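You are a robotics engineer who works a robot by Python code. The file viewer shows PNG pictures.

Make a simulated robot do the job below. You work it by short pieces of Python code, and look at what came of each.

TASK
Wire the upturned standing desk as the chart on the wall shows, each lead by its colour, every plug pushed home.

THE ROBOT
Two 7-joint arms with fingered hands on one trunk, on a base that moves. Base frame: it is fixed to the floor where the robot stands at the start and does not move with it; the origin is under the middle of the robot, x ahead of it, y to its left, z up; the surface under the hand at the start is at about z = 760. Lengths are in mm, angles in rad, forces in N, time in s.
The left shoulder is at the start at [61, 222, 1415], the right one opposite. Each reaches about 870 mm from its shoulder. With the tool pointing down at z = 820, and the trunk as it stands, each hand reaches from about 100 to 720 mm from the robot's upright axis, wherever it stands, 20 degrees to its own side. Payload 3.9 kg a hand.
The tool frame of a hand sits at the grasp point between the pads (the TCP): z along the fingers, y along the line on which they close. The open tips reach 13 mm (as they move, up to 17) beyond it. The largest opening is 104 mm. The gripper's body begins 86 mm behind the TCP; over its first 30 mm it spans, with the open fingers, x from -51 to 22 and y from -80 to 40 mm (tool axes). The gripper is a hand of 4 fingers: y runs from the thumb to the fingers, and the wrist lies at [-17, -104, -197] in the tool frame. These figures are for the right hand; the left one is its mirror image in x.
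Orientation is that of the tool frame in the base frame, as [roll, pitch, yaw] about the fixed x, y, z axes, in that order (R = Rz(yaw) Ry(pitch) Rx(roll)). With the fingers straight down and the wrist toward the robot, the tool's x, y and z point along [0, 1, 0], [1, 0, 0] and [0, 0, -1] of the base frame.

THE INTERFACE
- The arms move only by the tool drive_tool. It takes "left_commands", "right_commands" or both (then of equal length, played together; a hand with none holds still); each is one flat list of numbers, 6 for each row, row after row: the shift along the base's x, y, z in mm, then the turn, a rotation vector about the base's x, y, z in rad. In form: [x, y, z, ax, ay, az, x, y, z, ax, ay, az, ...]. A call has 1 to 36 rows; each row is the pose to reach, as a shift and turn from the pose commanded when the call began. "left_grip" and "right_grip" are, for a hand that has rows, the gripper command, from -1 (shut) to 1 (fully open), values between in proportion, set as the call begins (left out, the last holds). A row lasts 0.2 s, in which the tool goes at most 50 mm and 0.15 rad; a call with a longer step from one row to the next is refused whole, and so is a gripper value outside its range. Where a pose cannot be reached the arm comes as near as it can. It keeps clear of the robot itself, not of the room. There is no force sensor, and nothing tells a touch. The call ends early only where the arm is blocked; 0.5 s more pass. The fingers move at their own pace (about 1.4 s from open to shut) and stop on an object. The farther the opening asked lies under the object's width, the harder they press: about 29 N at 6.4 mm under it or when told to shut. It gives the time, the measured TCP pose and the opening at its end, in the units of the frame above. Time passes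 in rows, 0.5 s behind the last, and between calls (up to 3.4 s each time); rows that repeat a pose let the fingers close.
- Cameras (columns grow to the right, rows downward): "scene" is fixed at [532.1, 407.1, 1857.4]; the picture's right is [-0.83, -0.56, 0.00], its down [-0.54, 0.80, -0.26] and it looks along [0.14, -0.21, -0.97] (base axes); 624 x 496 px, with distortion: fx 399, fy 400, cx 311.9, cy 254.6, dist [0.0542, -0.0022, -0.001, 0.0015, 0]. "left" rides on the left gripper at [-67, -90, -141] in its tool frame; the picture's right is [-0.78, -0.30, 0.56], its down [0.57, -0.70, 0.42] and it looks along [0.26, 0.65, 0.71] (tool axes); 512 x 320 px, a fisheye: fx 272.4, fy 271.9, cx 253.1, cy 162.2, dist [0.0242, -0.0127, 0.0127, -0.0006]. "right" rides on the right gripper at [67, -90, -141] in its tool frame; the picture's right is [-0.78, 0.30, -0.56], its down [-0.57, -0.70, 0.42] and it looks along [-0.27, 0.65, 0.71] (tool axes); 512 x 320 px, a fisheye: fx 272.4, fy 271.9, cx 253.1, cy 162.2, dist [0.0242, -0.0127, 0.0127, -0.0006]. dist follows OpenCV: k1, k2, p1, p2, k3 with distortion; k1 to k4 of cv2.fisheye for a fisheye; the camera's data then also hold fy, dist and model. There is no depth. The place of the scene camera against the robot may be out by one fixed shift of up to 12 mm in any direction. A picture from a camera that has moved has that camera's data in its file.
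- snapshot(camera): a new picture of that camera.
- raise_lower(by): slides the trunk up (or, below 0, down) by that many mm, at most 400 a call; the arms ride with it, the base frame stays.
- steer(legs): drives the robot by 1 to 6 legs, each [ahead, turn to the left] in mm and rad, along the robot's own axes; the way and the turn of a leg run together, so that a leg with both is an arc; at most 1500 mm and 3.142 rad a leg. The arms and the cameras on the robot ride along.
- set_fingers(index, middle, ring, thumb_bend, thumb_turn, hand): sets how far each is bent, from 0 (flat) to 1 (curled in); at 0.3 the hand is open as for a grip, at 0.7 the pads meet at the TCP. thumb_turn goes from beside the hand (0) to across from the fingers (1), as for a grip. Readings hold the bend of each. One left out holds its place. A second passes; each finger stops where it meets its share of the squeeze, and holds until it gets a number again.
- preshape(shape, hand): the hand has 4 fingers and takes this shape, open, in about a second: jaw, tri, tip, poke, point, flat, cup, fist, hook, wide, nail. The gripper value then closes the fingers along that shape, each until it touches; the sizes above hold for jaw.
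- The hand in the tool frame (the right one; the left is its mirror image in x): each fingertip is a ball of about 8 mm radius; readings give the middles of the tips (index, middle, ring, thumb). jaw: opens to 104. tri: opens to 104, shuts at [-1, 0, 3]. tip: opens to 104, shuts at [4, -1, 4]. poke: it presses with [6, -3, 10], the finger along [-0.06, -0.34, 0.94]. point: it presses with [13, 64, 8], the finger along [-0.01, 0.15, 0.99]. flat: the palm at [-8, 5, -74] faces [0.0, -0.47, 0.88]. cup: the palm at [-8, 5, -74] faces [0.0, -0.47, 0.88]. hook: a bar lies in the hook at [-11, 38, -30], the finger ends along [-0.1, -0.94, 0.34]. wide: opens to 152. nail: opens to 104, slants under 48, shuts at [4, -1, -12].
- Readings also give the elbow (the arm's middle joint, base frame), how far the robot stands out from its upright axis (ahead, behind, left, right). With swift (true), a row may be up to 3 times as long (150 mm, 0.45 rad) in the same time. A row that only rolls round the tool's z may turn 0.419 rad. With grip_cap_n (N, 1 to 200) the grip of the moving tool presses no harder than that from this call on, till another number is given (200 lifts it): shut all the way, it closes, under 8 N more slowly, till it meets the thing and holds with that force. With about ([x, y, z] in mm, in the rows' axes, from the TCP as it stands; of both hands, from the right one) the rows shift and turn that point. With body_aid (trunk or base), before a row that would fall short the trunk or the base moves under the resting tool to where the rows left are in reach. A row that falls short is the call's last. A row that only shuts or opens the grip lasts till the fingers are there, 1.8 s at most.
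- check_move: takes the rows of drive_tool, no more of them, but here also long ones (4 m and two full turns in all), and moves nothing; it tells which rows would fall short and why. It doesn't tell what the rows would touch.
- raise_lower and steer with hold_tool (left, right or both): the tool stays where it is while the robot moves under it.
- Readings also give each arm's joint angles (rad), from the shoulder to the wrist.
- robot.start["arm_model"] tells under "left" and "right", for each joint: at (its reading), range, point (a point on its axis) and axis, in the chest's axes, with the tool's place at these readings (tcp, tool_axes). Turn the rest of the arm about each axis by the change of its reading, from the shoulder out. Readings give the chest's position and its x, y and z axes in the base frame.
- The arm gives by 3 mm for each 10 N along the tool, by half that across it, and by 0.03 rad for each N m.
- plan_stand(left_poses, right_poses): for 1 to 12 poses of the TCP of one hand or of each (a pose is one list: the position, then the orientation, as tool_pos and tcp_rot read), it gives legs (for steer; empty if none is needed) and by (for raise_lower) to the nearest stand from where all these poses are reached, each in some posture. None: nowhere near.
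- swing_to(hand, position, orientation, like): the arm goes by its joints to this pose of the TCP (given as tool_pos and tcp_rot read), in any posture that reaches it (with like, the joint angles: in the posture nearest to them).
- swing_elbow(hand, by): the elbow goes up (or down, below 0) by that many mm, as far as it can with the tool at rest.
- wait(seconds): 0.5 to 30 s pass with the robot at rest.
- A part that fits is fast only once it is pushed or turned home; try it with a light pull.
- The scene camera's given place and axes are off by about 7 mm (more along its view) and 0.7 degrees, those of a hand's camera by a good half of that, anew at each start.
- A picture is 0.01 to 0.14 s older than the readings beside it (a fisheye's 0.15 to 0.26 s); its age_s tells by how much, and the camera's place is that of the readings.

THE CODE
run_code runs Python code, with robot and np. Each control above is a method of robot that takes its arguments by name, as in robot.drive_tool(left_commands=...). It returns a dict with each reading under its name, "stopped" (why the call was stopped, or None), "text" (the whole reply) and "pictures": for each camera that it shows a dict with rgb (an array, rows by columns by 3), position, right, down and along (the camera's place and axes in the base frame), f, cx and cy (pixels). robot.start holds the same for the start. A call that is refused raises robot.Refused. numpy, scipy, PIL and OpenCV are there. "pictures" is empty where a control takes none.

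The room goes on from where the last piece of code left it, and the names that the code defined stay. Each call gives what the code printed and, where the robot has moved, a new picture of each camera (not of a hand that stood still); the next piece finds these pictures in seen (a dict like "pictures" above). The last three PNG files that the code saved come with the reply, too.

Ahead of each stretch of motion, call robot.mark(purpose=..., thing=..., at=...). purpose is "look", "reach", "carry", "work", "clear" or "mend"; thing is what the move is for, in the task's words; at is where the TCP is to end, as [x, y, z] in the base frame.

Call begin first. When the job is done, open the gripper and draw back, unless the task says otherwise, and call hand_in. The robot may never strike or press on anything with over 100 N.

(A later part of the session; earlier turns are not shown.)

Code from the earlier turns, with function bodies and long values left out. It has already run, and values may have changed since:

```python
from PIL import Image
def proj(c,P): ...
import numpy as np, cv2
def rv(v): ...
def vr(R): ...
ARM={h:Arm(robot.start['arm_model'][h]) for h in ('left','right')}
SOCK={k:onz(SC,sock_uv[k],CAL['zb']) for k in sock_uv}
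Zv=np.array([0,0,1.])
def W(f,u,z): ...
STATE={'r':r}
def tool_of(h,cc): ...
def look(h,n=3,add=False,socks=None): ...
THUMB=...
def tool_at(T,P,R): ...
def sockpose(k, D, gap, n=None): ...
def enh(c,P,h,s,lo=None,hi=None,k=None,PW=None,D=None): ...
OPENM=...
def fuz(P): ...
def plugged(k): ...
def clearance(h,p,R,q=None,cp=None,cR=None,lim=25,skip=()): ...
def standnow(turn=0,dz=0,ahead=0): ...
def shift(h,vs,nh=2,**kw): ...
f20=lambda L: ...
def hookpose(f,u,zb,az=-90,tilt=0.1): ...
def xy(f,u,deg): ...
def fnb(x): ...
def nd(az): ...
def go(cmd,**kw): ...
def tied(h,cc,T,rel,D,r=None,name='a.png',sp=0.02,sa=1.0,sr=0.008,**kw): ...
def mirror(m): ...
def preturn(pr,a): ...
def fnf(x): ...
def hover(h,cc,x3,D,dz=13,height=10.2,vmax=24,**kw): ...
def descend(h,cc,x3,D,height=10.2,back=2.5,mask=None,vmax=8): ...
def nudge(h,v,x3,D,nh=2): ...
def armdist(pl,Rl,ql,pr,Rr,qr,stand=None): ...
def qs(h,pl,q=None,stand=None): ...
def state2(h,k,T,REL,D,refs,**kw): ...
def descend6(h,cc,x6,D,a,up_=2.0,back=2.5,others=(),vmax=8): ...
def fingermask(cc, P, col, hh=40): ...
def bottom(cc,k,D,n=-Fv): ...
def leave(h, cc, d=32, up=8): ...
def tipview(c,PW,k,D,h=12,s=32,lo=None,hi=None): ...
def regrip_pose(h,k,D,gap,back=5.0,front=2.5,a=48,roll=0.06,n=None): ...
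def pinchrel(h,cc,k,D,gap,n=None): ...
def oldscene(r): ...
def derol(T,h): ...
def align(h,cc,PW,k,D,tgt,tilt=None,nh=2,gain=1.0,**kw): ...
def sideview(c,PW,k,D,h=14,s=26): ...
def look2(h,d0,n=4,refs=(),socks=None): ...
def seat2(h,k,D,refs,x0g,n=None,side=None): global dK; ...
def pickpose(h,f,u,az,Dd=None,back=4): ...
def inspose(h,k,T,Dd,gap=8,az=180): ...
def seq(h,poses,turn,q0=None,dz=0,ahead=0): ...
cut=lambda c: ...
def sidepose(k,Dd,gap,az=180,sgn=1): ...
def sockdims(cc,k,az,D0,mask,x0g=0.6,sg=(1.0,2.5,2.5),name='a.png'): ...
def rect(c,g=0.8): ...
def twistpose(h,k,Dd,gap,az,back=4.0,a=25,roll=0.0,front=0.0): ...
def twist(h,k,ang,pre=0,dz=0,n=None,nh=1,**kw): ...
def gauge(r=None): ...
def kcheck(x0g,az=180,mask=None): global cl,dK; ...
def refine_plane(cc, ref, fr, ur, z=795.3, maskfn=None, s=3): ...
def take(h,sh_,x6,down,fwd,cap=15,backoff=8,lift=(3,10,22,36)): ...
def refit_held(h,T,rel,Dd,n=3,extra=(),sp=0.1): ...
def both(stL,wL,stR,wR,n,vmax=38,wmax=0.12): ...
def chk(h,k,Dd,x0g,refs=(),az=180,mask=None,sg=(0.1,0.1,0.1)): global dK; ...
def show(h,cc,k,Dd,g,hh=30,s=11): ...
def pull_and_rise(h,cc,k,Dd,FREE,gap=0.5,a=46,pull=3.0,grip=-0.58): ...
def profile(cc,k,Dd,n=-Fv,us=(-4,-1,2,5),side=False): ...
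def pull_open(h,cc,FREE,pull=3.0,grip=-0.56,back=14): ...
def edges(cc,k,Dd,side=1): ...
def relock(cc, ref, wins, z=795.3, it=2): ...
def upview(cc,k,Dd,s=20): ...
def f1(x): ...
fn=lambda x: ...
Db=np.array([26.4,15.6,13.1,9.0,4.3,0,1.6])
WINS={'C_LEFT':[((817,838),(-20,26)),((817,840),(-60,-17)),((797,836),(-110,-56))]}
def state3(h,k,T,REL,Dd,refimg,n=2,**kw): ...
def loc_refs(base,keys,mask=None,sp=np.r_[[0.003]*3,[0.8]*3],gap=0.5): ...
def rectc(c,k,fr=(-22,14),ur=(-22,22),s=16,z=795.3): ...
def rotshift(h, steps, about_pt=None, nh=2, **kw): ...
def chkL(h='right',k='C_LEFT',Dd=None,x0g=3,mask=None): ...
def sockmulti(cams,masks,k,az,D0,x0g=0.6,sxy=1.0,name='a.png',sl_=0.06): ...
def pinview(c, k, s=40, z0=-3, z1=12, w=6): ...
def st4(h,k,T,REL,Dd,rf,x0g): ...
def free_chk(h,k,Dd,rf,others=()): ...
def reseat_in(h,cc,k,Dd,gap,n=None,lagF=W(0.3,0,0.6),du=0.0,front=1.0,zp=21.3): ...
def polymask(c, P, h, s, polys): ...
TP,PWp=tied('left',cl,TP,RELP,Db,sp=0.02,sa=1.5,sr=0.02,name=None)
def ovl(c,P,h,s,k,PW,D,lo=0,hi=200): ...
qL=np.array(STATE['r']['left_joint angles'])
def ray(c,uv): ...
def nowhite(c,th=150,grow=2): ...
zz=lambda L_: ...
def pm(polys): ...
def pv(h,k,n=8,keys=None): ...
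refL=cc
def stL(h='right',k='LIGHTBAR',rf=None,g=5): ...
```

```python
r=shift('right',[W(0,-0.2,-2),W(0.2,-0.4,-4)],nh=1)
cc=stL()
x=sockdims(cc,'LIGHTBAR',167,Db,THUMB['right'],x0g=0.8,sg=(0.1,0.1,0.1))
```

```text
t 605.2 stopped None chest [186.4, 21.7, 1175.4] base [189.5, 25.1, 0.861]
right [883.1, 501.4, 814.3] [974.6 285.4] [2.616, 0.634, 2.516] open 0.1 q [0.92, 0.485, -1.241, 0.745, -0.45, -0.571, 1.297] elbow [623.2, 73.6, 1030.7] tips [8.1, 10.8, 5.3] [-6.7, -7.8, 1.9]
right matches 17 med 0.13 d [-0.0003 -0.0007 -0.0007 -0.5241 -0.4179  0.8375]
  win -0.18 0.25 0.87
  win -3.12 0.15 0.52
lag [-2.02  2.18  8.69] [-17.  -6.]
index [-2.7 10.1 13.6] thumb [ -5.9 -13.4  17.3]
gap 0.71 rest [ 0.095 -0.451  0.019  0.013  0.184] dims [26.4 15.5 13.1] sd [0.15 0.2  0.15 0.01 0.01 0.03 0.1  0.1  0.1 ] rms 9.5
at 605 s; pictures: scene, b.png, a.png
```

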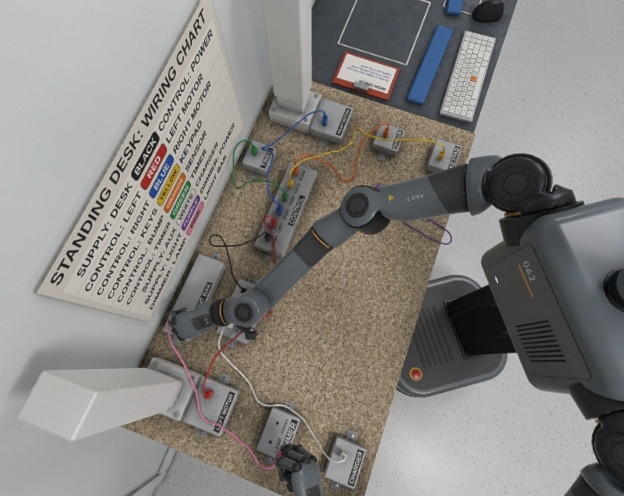

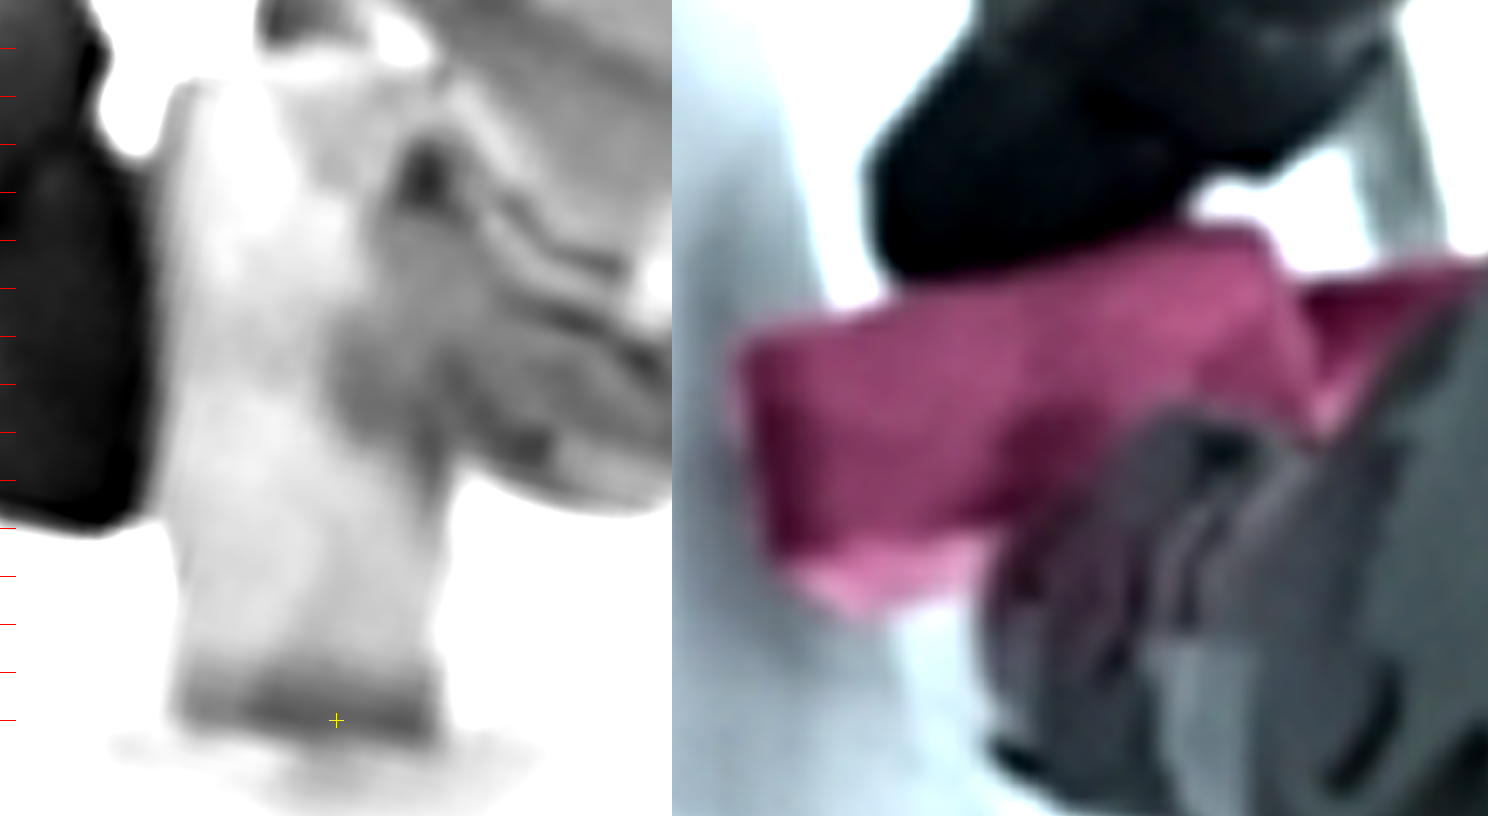

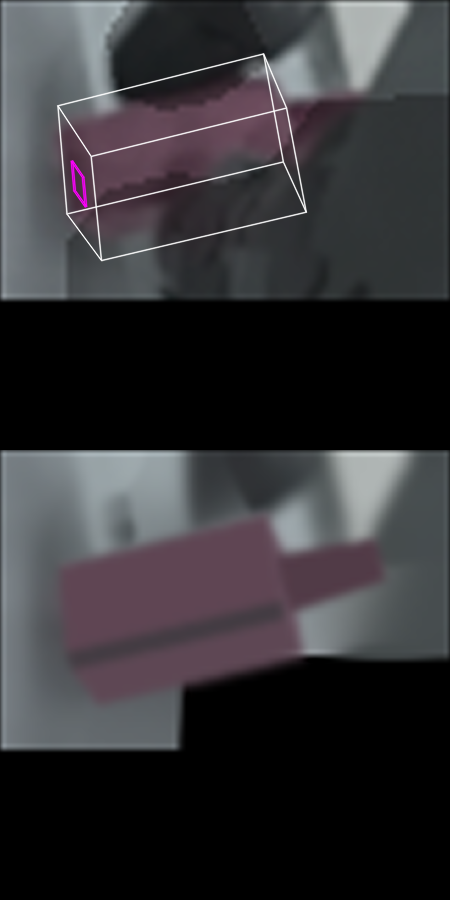

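```python
cA=cc
r=shift('right',[W(-0.8,-0.2,-1.5),W(-1.0,-0.4,-3),W(1.0,-0.4,-3.2),W(0.6,-0.4,-3.2)],nh=1)
cc=stL()
x=sockdims(cc,'LIGHTBAR',167,Db,THUMB['right'],x0g=0.5,sg=(0.1,0.1,0.1))
```

```text
t 606.2 stopped None chest [186.1, 21.5, 1174.8] base [189.5, 25.1, 0.861]
right [882.1, 502.0, 812.3] [973.7 286.2] [2.618, 0.636, 2.519] open 0.2 q [0.92, 0.482, -1.241, 0.735, -0.461, -0.565, 1.307] elbow [620.4, 76.9, 1028.7] tips [8.2, 12.0, 5.3] [-7.2, -5.5, 1.2]
right matches 16 med 0.12 d [-0.0017  0.0004 -0.0002 -0.2079 -0.0741  1.264 ]
  win -1.18 -0.85 0.66
  win 3.12 -2.52 0.36
lag [-2.79  3.56 10.46] [-22. -10.]
index [-2.4 12.1 12.6] thumb [ -5.2 -10.9  17.6]
gap 0.99 rest [-0.045  0.256  0.035  0.025 -0.159] dims [26.4 15.6 13.1] sd [0.13 0.2  0.17 0.01 0.01 0.05 0.1  0.1  0.1 ] rms 8.2
at 606 s; pictures: scene, b.png, a.png
```

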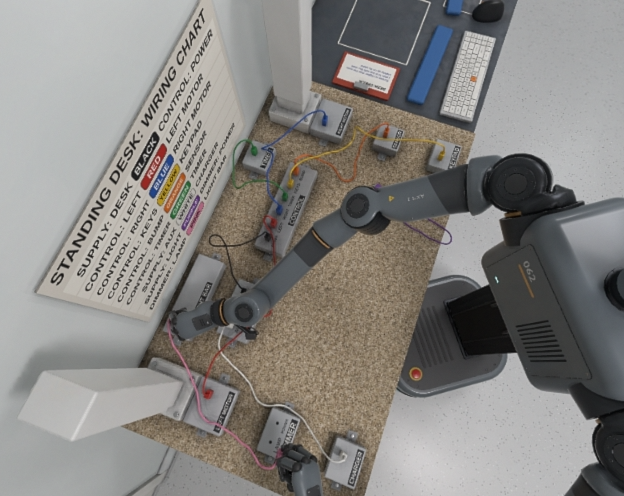

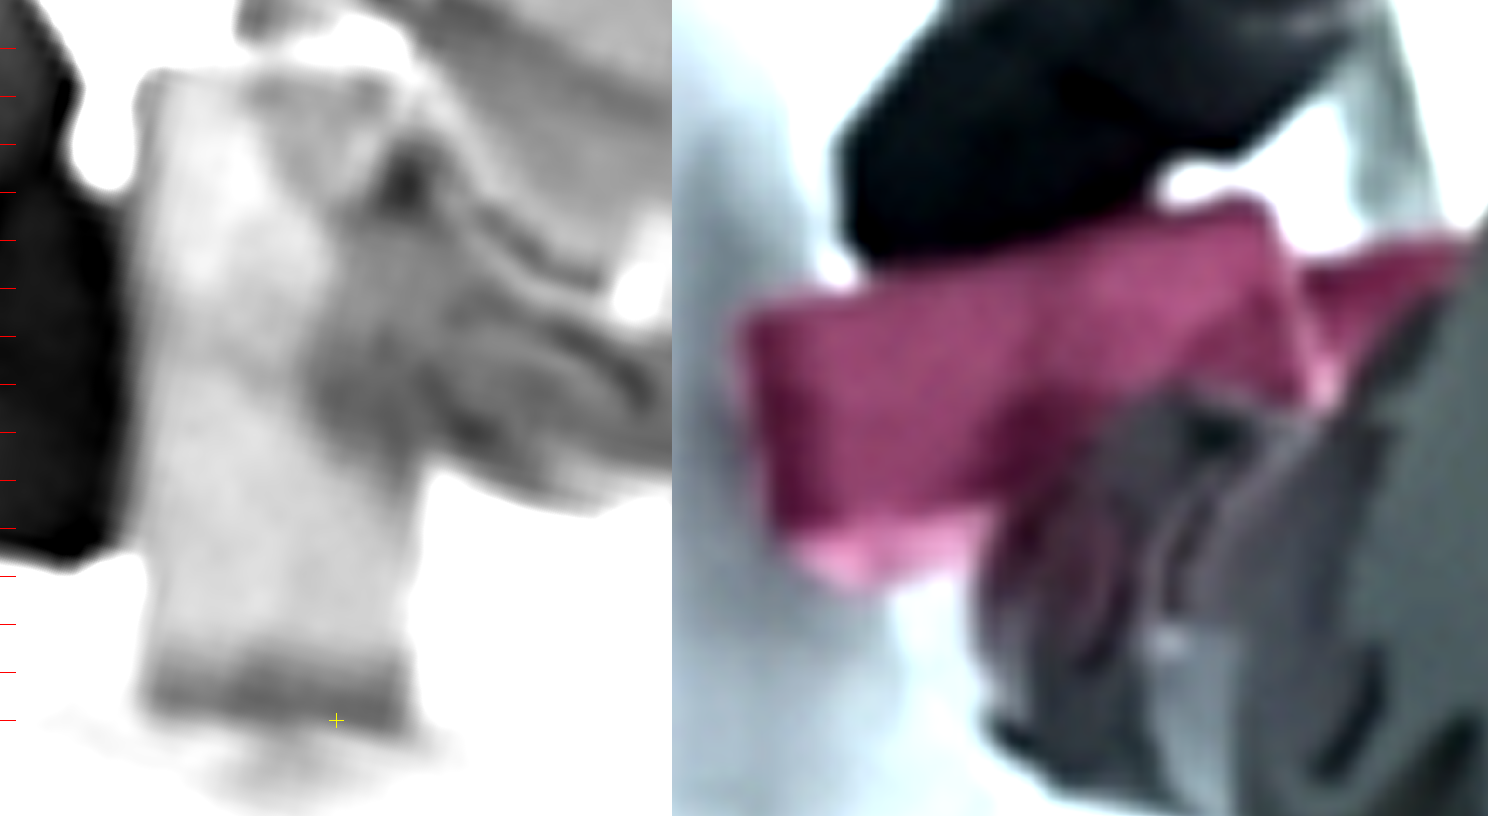

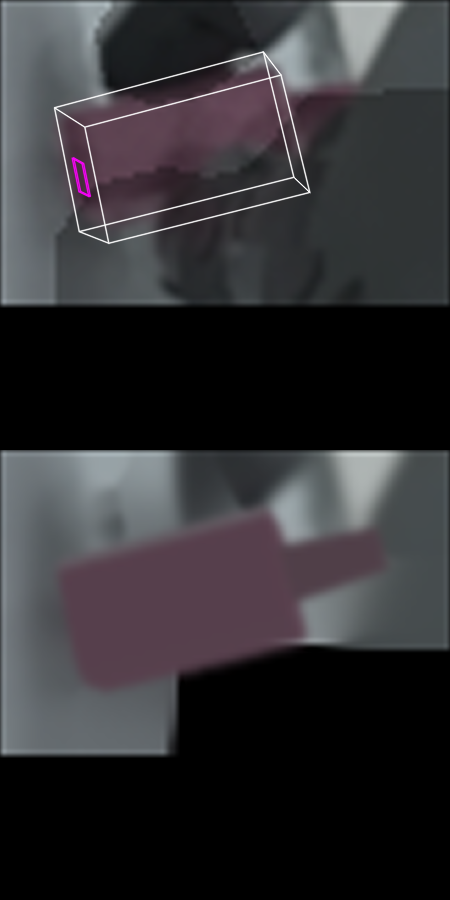

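```python
cc0=look('right',3);p2,R2=tool_of('right',cc0);print(np.round(fuz(p2-STATE['cmd'][0]),2))
robot.mark(purpose='work',thing='light pull on the pink plug in the light bar',at=(p2+Zv*2).tolist())
e=W(-1.8,2.4,9.5)
shift('right',[e*0.55,e,e+Zv*2.0],nh=1);print('pull gauge',gauge())
v=-R2[:,2]*14+Zv*2
robot.mark(purpose='clear',thing='pink plug in the light bar',at=(p2+v).tolist())
shift('right',[Zv*0,Zv*0,v*0.5,v],nh=1,right_grip=-0.56)
cc=stL()
x=sockdims(cc,'LIGHTBAR',167,Db,OPENM['right'],x0g=0.5,sg=(0.1,0.1,0.1))
```

```text
right matches 16 med 0.13 d [-0.0016  0.0005 -0.     -0.235  -0.0539  1.2687]
[-2.88  2.58 10.08]
t 607.1 stopped None chest [189.1, 22.5, 1174.8] base [189.5, 25.1, 0.861]
right [882.7, 501.1, 814.2] [974.1 285.2] [2.632, 0.631, 2.527] open 0.1 q [0.916, 0.496, -1.232, 0.773, -0.422, -0.579, 1.262] elbow [626.9, 73.6, 1029.3] tips [8.2, 12.0, 5.3] [-6.9, -6.0, 2.4]
pull gauge [1. 5.]
t 609.1 stopped None chest [189.3, 22.3, 1175.0] base [189.5, 25.1, 0.861]
right [874.5, 498.2, 824.9] [965.5 284.3] [2.636, 0.636, 2.525] open 22.9 q [0.904, 0.536, -1.216, 0.885, -0.372, -0.642, 1.19] elbow [631.7, 61.1, 1033.5] tips [7.3, 17.9, 4.2] [0.0, -21.4, 2.7]
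right matches 26 med 0.16 d [ 0.0008 -0.0013  0.0015 -0.9742 -0.7543  1.2694]
  win -0.85 0.15 0.97
  win -0.78 0.22 0.96
lag [-0.59 -0.93 -0.21] [2. 3.]
index [-9.6 15.  28.7] thumb [-25.  -20.5  18.7]
gap 1.26 rest [ 0.117  0.006 -0.009  0.012 -0.192] dims [26.4 15.4 13.1] sd [0.12 0.19 0.12 0.01 0.01 0.02 0.09 0.07 0.1 ] rms 10.8
at 609 s; pictures: scene, right, b.png, a.png
```

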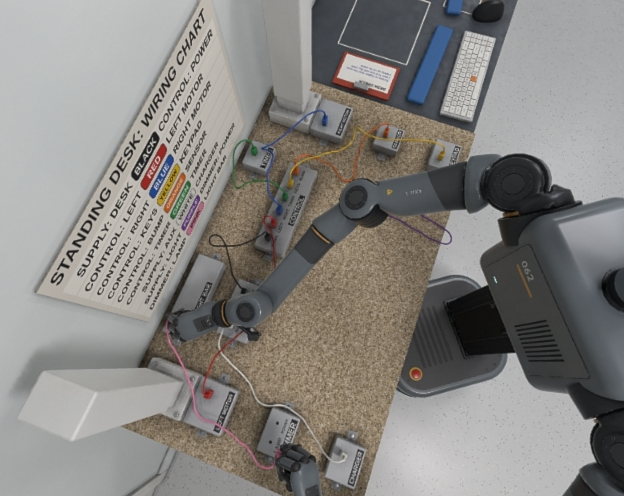

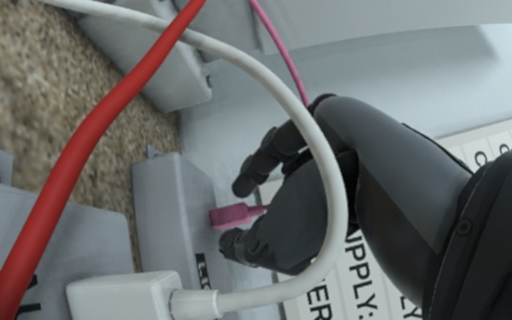

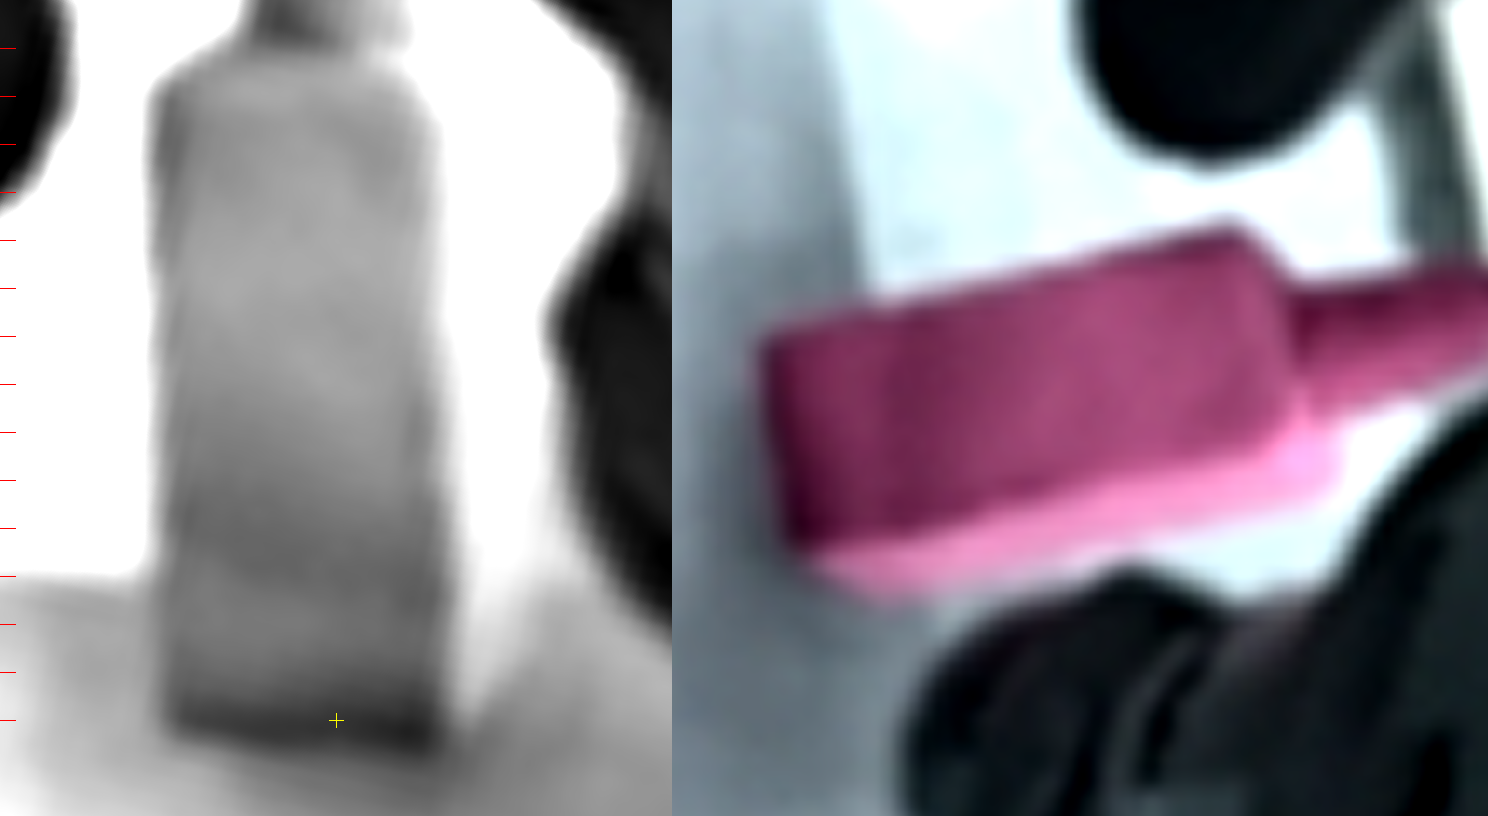

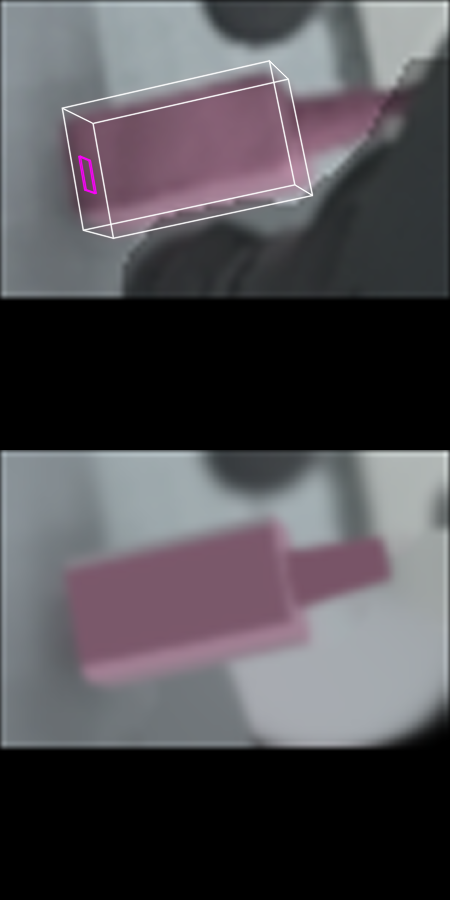

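```python
cF=look('right',20);cF=relock(cF,refL,WINS['LIGHTBAR'])
def faceview(c,k,az,D,s=24,z0=-4,z1=44,w=14,off=None):
    n=nd(az);l=np.cross(Zv,n);off=D[2]/2 if off is None else off
    zz_=np.arange(z1,z0,-1/s);ll=np.arange(-w,w,1/s);P=SOCK[k]+n*off+l*ll[None,:,None]+Zv*zz_[:,None,None];uv=proj(c,P).astype(np.float32)
    im=cv2.remap(c['rgb'].astype(np.float32),uv[...,0],uv[...,1],cv2.INTER_CUBIC);raw=im.copy();lo,hi=np.percentile(im,0.5),np.percentile(im,97)
    im=np.clip((im-lo)/(hi-lo)*255,0,255).astype(np.uint8).copy()
    for z_ in (0,D[0]): 
        y=int((z1-z_)*s);cv2.line(im,(0,y),(60,y),(255,255,0),1);cv2.line(im,(im.shape[1]-60,y),(im.shape[1],y),(255,255,0),1)
    return im,raw,zz_,ll
im,raw,zz_,ll=faceview(cF,'LIGHTBAR',174,Db,s=18)
sel=np.abs(ll)<4;pr=raw[:,sel].mean(1);ch=pr[:,0]-pr[:,1]
for z_ in np.arange(-2.5,3.1,0.5): i=np.abs(zz_-z_).argmin();print(z_,np.round(pr[i],1),round(ch[i],1),round(pr[i,0]/pr[i,1],3))
Image.fromarray(np.hstack([im,cv2.resize(enh(cF,SOCK['S_AUX']+Zv*14,90,5),(im.shape[0],)*2)])).save('b.png')
```

```text
right matches 25 med 0.16 d [ 0.001  -0.0016  0.0011 -1.0486 -0.7602  1.2042]
  win -0.82 0.18 0.97
  win -0.65 0.25 0.96
-2.5 [72.5 77.5 81.9] -5.0 0.935
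-2.0 [70.2 75.1 79.3] -4.9 0.935
-1.5 [67.9 72.5 76.6] -4.6 0.937
-1.0 [66.2 69.6 74. ] -3.4 0.951
-0.5 [65.6 66.5 71.9] -0.9 0.986
0.0 [65.2 62.5 68.8] 2.7 1.044
0.5 [61.5 53.7 61.4] 7.7 1.143
1.0 [56.6 43.3 52.9] 13.2 1.306
1.5 [55.3 37.1 48.2] 18.2 1.491
2.0 [58.5 36.3 48.9] 22.2 1.61
2.5 [64.  39.  52.6] 25.0 1.64
3.0 [68.5 41.7 56. ] 26.9 1.645
at 609 s; pictures: b.png
```

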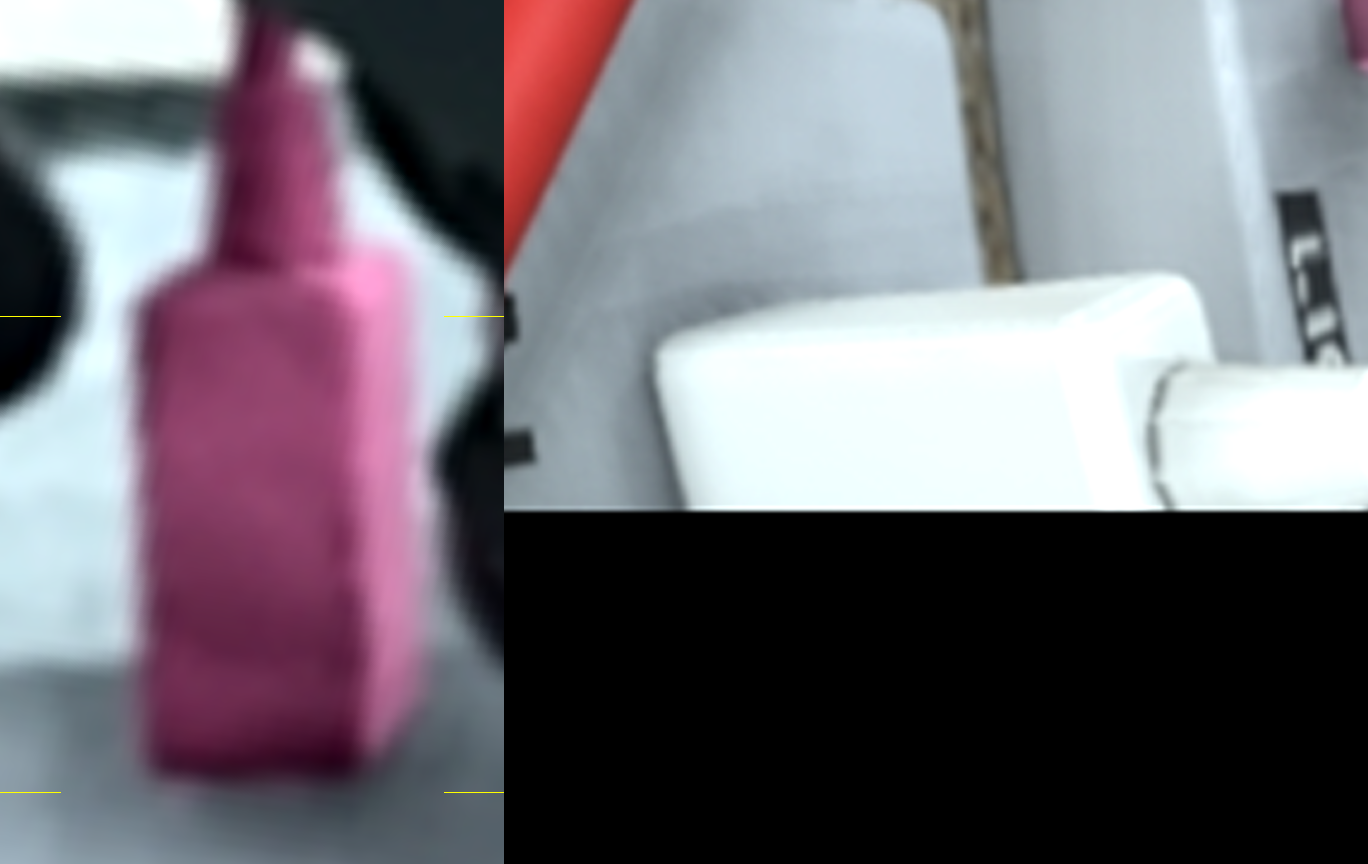

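```python
cp,cR=standnow()
for az in (166,170,174):
    pr_,Rr_=regrip_pose('right','LIGHTBAR',Db,0.6,back=21.3-Db[0]/2-0.8,front=0.6,a=46,roll=0.01,n=nd(az))
    q,e=ARM['right'].ik(cR.T@(pr_-cp),cR.T@Rr_,np.array(STATE['r']['right_joint angles']),it=40,null=0.02)
    p2,R2=tool_of('right',cF)
    print(az,np.round(fuz(pr_-p2),1),np.round(fuz(vr(Rr_@R2.T)),2),'cam',np.round(fuz(pr_+Rr_@np.array([67,-90,-141]))),clearance('right',pr_,Rr_,q,cp,cR,lim=45,skip=('DESK','WALL')))
```

```text
166 [17.   2.7 -2.8] [-0.23  0.02  0.11] cam [809. 254. 856.] {'SUPPLY': ('cam', 37), 'LIGHTBARBOX': ('th1', 12), 'P_S_DESK': ('j6', 39), 'Q_S_DESK': ('j6', 25), 'P_S_AUX': ('cam', 21), 'Q_S_AUX': ('cam', 12)}
170 [17.   2.7 -2.8] [-0.23  0.01  0.18] cam [812. 242. 856.] {'SUPPLY': ('cam', 37), 'LIGHTBARBOX': ('th1', 12), 'P_S_DESK': ('j6', 32), 'Q_S_DESK': ('j6', 16), 'P_S_AUX': ('cam', 20), 'Q_S_AUX': ('cam', 10)}
174 [17.1  2.6 -2.8] [-0.23  0.    0.25] cam [816. 230. 856.] {'SUPPLY': ('cam', 37), 'LIGHTBARBOX': ('th1', 12), 'P_S_DESK': ('j6', 28), 'Q_S_DESK': ('j6', 10), 'P_S_AUX': ('cam', 20), 'Q_S_AUX': ('cam', 12)}
at 609 s; pictures: none, as the robot has not moved
```

```python
robot.mark(purpose='reach',thing='pink plug in the light bar, to press it home',at=(SOCK['LIGHTBAR']+Zv*22).tolist())
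r=reseat_in('right',cF,'LIGHTBAR',Db,0.6,n=nd(175),front=0.8)
cc=stL()
x=sockdims(cc,'LIGHTBAR',171,Db,OPENM['right'],x0g=0.5,sg=(0.1,0.1,0.1))
```

```text
to go [16.9  2.7 -2.8] [-0.23  0.    0.27]
t 610.9 stopped None chest [189.0, 22.1, 1175.0] base [189.5, 25.1, 0.861]
right [890.0, 505.8, 820.9] [982.3 288.1] [2.884, 0.767, 2.961] open 22.4 q [0.997, 0.586, -1.353, 0.827, -0.11, -0.367, 0.827] elbow [646.6, 63.9, 1057.4] tips [7.3, 17.9, 4.2] [-0.3, -19.9, 2.4]
right matches 17 med 0.15 d [ 0.0003 -0.0014 -0.0008  0.0317  1.1234 -0.0374]
  win 0.25 -0.05 0.99
  win 0.45 -0.12 0.99
lag [ 0.69 -1.52 -0.05] [0. 2.]
index [ 1.8 16.9 20. ] thumb [ -3.1 -21.4  19.6]
gap 0.74 rest [ 0.126 -0.134 -0.02   0.005 -0.18 ] dims [26.3 15.5 13.1] sd [0.11 0.18 0.1  0.01 0.01 0.02 0.09 0.09 0.1 ] rms 8.1
at 611 s; pictures: scene, right, b.png, a.png
```

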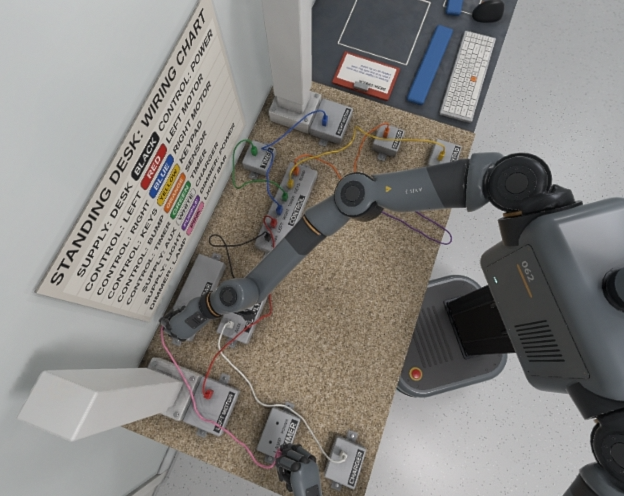

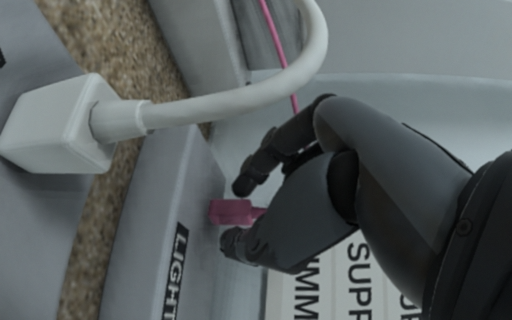

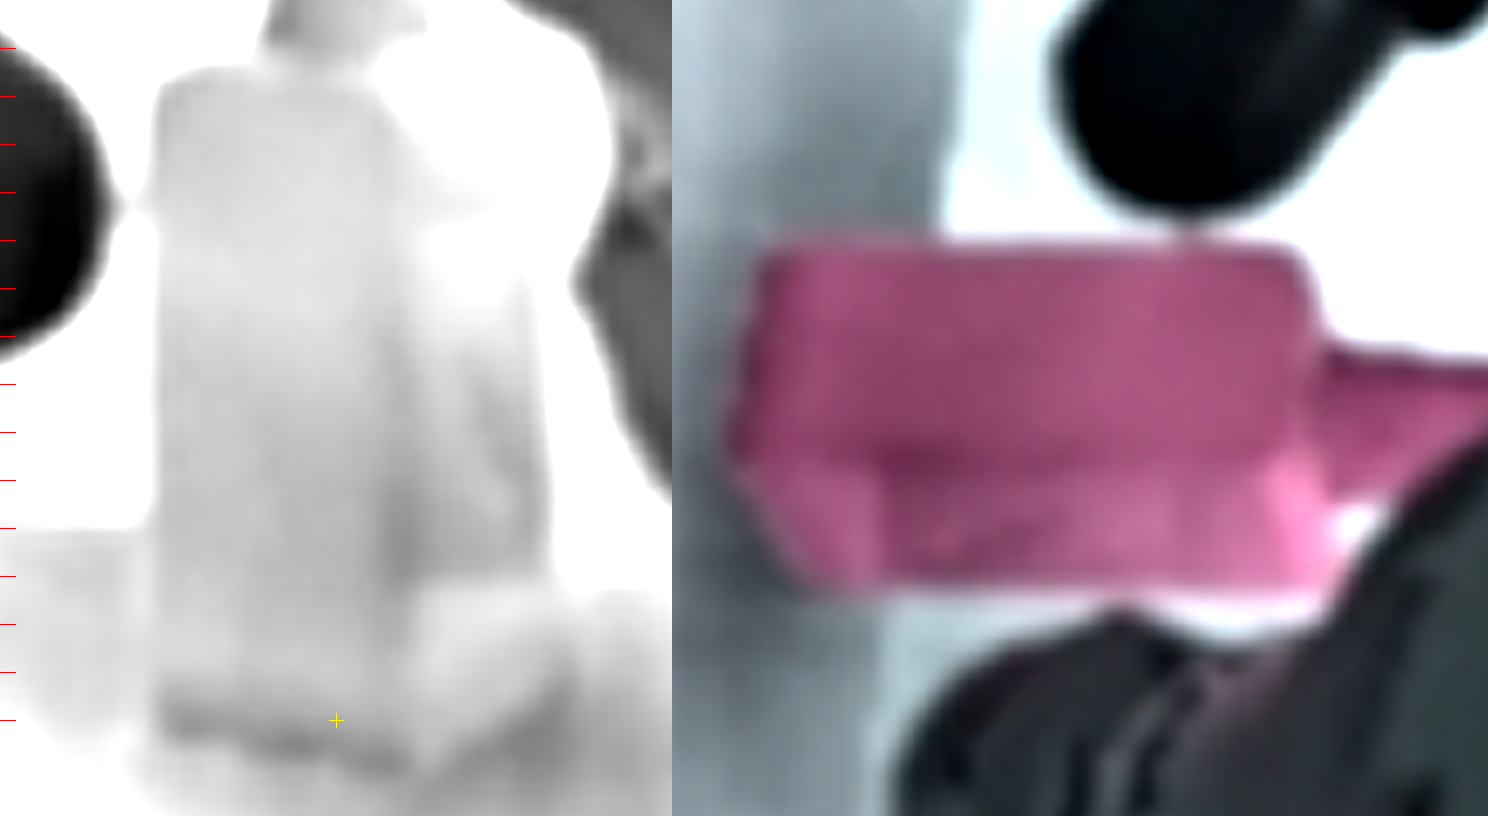

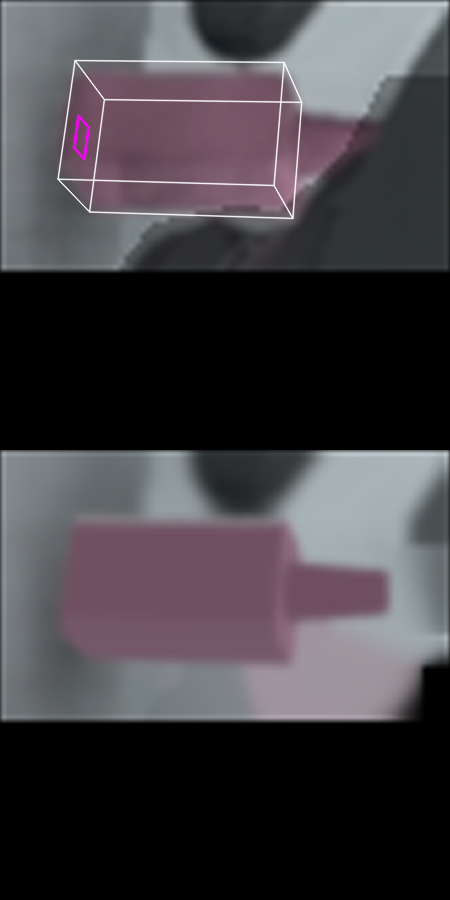

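```python
robot.mark(purpose='work',thing='press the pink plug home in the light bar',at=(SOCK['LIGHTBAR']+Zv*20).tolist())
cB=cc
s0=W(0,1.2,0.5)
r=shift('right',[s0,s0,s0,s0,s0+W(0.6,-1.0,-3.5),s0+W(1.3,-2.2,-7),s0+W(1.9,-3.2,-10)],nh=1,right_grip=-1,grip_cap_n=17)
cc=stL()
x=sockdims(cc,'LIGHTBAR',175,Db,THUMB['right'],x0g=0.5,sg=(0.1,0.1,0.1))
```

```text
t 612.9 stopped None chest [187.2, 21.4, 1173.8] base [189.5, 25.1, 0.861]
right [889.5, 505.7, 818.7] [981.8 288.1] [2.872, 0.771, 2.951] open 6.3 q [0.986, 0.565, -1.332, 0.791, -0.15, -0.349, 0.843] elbow [638.4, 68.8, 1052.1] tips [7.7, 9.9, 4.0] [-1.9, -10.5, 3.3]
right matches 13 med 0.11 d [ 0.0003 -0.0007 -0.0019  0.0331  0.6657  0.7285]
  win 0.15 0.18 0.99
  win 0.18 0.15 0.99
lag [-0.61  0.45  7.65] [-18.  -9.]
index [ 0.2  9.4 16.7] thumb [  1.4 -12.9  20. ]
gap 0.53 rest [ 0.257 -0.247 -0.026  0.015 -0.178] dims [26.3 15.5 13.1] sd [0.1  0.18 0.11 0.01 0.01 0.02 0.09 0.09 0.1 ] rms 6.0
at 613 s; pictures: scene, right, b.png, a.png
```

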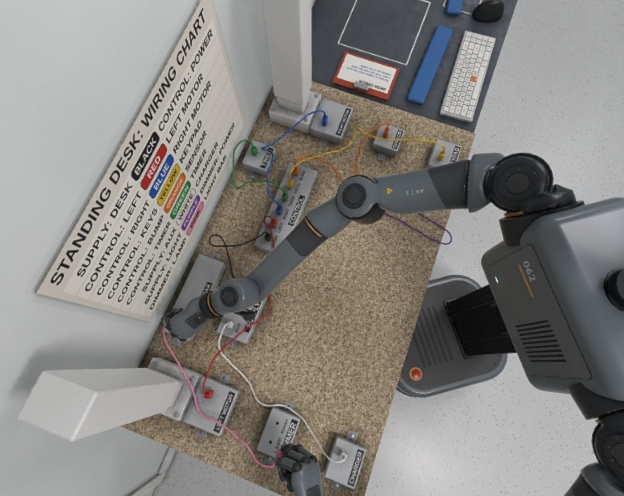

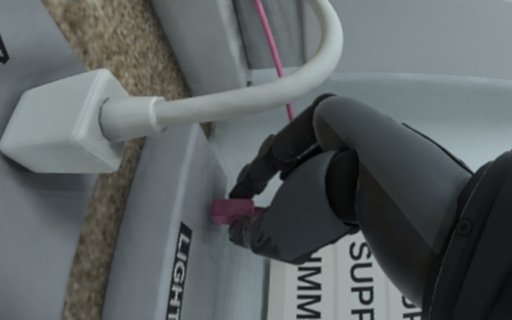

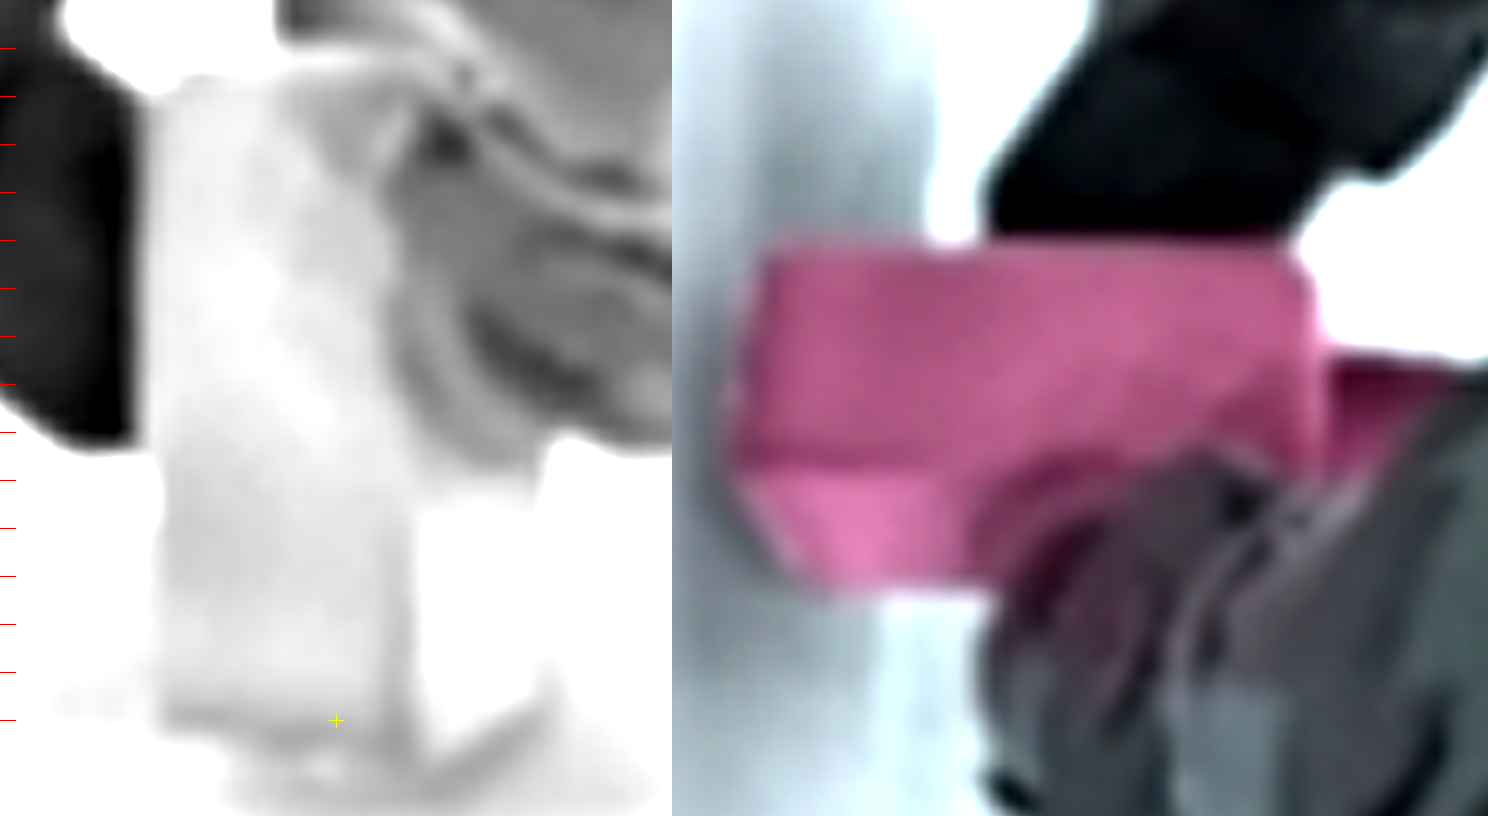

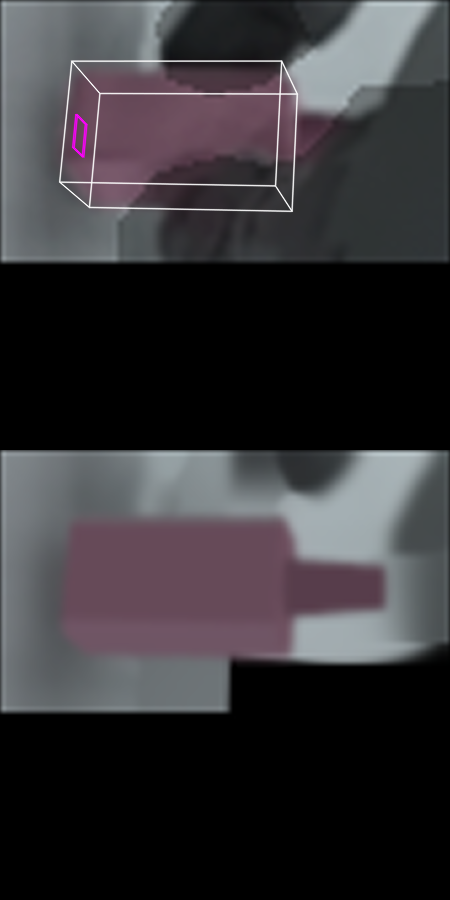

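```python
robot.mark(purpose='clear',thing='pink plug in the light bar',at=W(700,290,880).tolist())
r=pull_open('right',cc,W(0.3,-1.0,0.0),pull=1.5)
cc=stL();x=sockdims(cc,'LIGHTBAR',175,Db,OPENM['right'],x0g=0.5,sg=(0.1,0.1,0.1));plugged('LIGHTBAR')
pR,RR=tool_of('right',cc)
for az,pp in ((235,W(690,270,880)),(250,W(670,270,870)),(215,W(700,280,880))):
    Rk=rv(Zv*np.radians(az-175))@RR
    c2=dict(cc);Rt=Rk@RR.T;c2['position']=pp+Rt@(np.array(cc['position'])-pR)
    for n_ in ('right','down','along'): c2[n_]=Rt@np.array(cc[n_])
    q,e=ARM['right'].ik(cR.T@(pp-cp),cR.T@Rk,np.array(STATE['r']['right_joint angles']),it=60,null=0.02)
    print(az,'cam',np.round(fuz(c2['position'])),'D_LAMP px',np.round(proj(c2,SOCK['D_LAMP'])),np.round(proj(c2,SOCK['D_LAMP']+Zv*35)),'CHARGER px',np.round(proj(c2,SOCK['CHARGER'])),np.round(q,2),round(e),armdist(*tool_at(TP,*sockpose('D_LAMP',Db,0)),qL,pp,Rk,q))
```

```text
t 613.8 stopped None chest [187.6, 22.6, 1175.5] base [189.5, 25.1, 0.861]
right [891.0, 506.4, 819.6] [983.4 288.5] [2.884, 0.767, 2.959] open 6.2 q [0.995, 0.583, -1.346, 0.824, -0.11, -0.365, 0.82] elbow [640.9, 61.7, 1056.8] tips [7.7, 9.9, 4.0] [-1.9, -10.5, 3.3]
pull gauge [1. 5.]
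t 615.9 stopped None chest [187.7, 22.3, 1175.7] base [189.5, 25.1, 0.861]
right [880.3, 504.4, 831.0] [972.5 289. ] [2.882, 0.768, 2.961] open 23.7 q [1.002, 0.63, -1.356, 0.929, -0.072, -0.424, 0.798] elbow [652.2, 56.1, 1062.2] tips [7.8, 17.8, 3.4] [0.3, -20.5, 2.3]
right matches 28 med 0.13 d [-0.0001 -0.0001  0.0007  0.3622  0.1603  1.0725]
  win -0.82 0.18 0.99
  win -0.82 0.25 0.99
lag [ 1.14 -0.37  1.28] [2. 2.]
index [-7.8 18.1 30.9] thumb [-12.3 -20.7  29.8]
gap 0.87 rest [ 0.155 -0.097 -0.025  0.034 -0.195] dims [26.3 15.4 13.1] sd [0.12 0.18 0.09 0.01 0.01 0.02 0.09 0.08 0.1 ] rms 6.2
235 cam [661.  98. 919.] D_LAMP px [218. 161.] [242. 160.] CHARGER px [210.  41.] [ 0.87  1.15 -1.37  1.8  -0.39  0.16  0.65] 0 (148, 'idx3', 'idx2')
250 cam [687.  96. 909.] D_LAMP px [226. 212.] [250. 212.] CHARGER px [225.  94.] [ 0.85  1.09 -1.32  1.66 -0.46  0.49  0.59] 0 (147, 'idx3', 'idx1')
215 cam [614. 128. 919.] D_LAMP px [208. 106.] [234. 104.] CHARGER px [185. -26.] [ 0.89  1.1  -1.42  1.93 -0.25 -0.34  0.67] 0 (135, 'idx3', 'idx2')
at 616 s; pictures: scene, right, b.png, a.png
```

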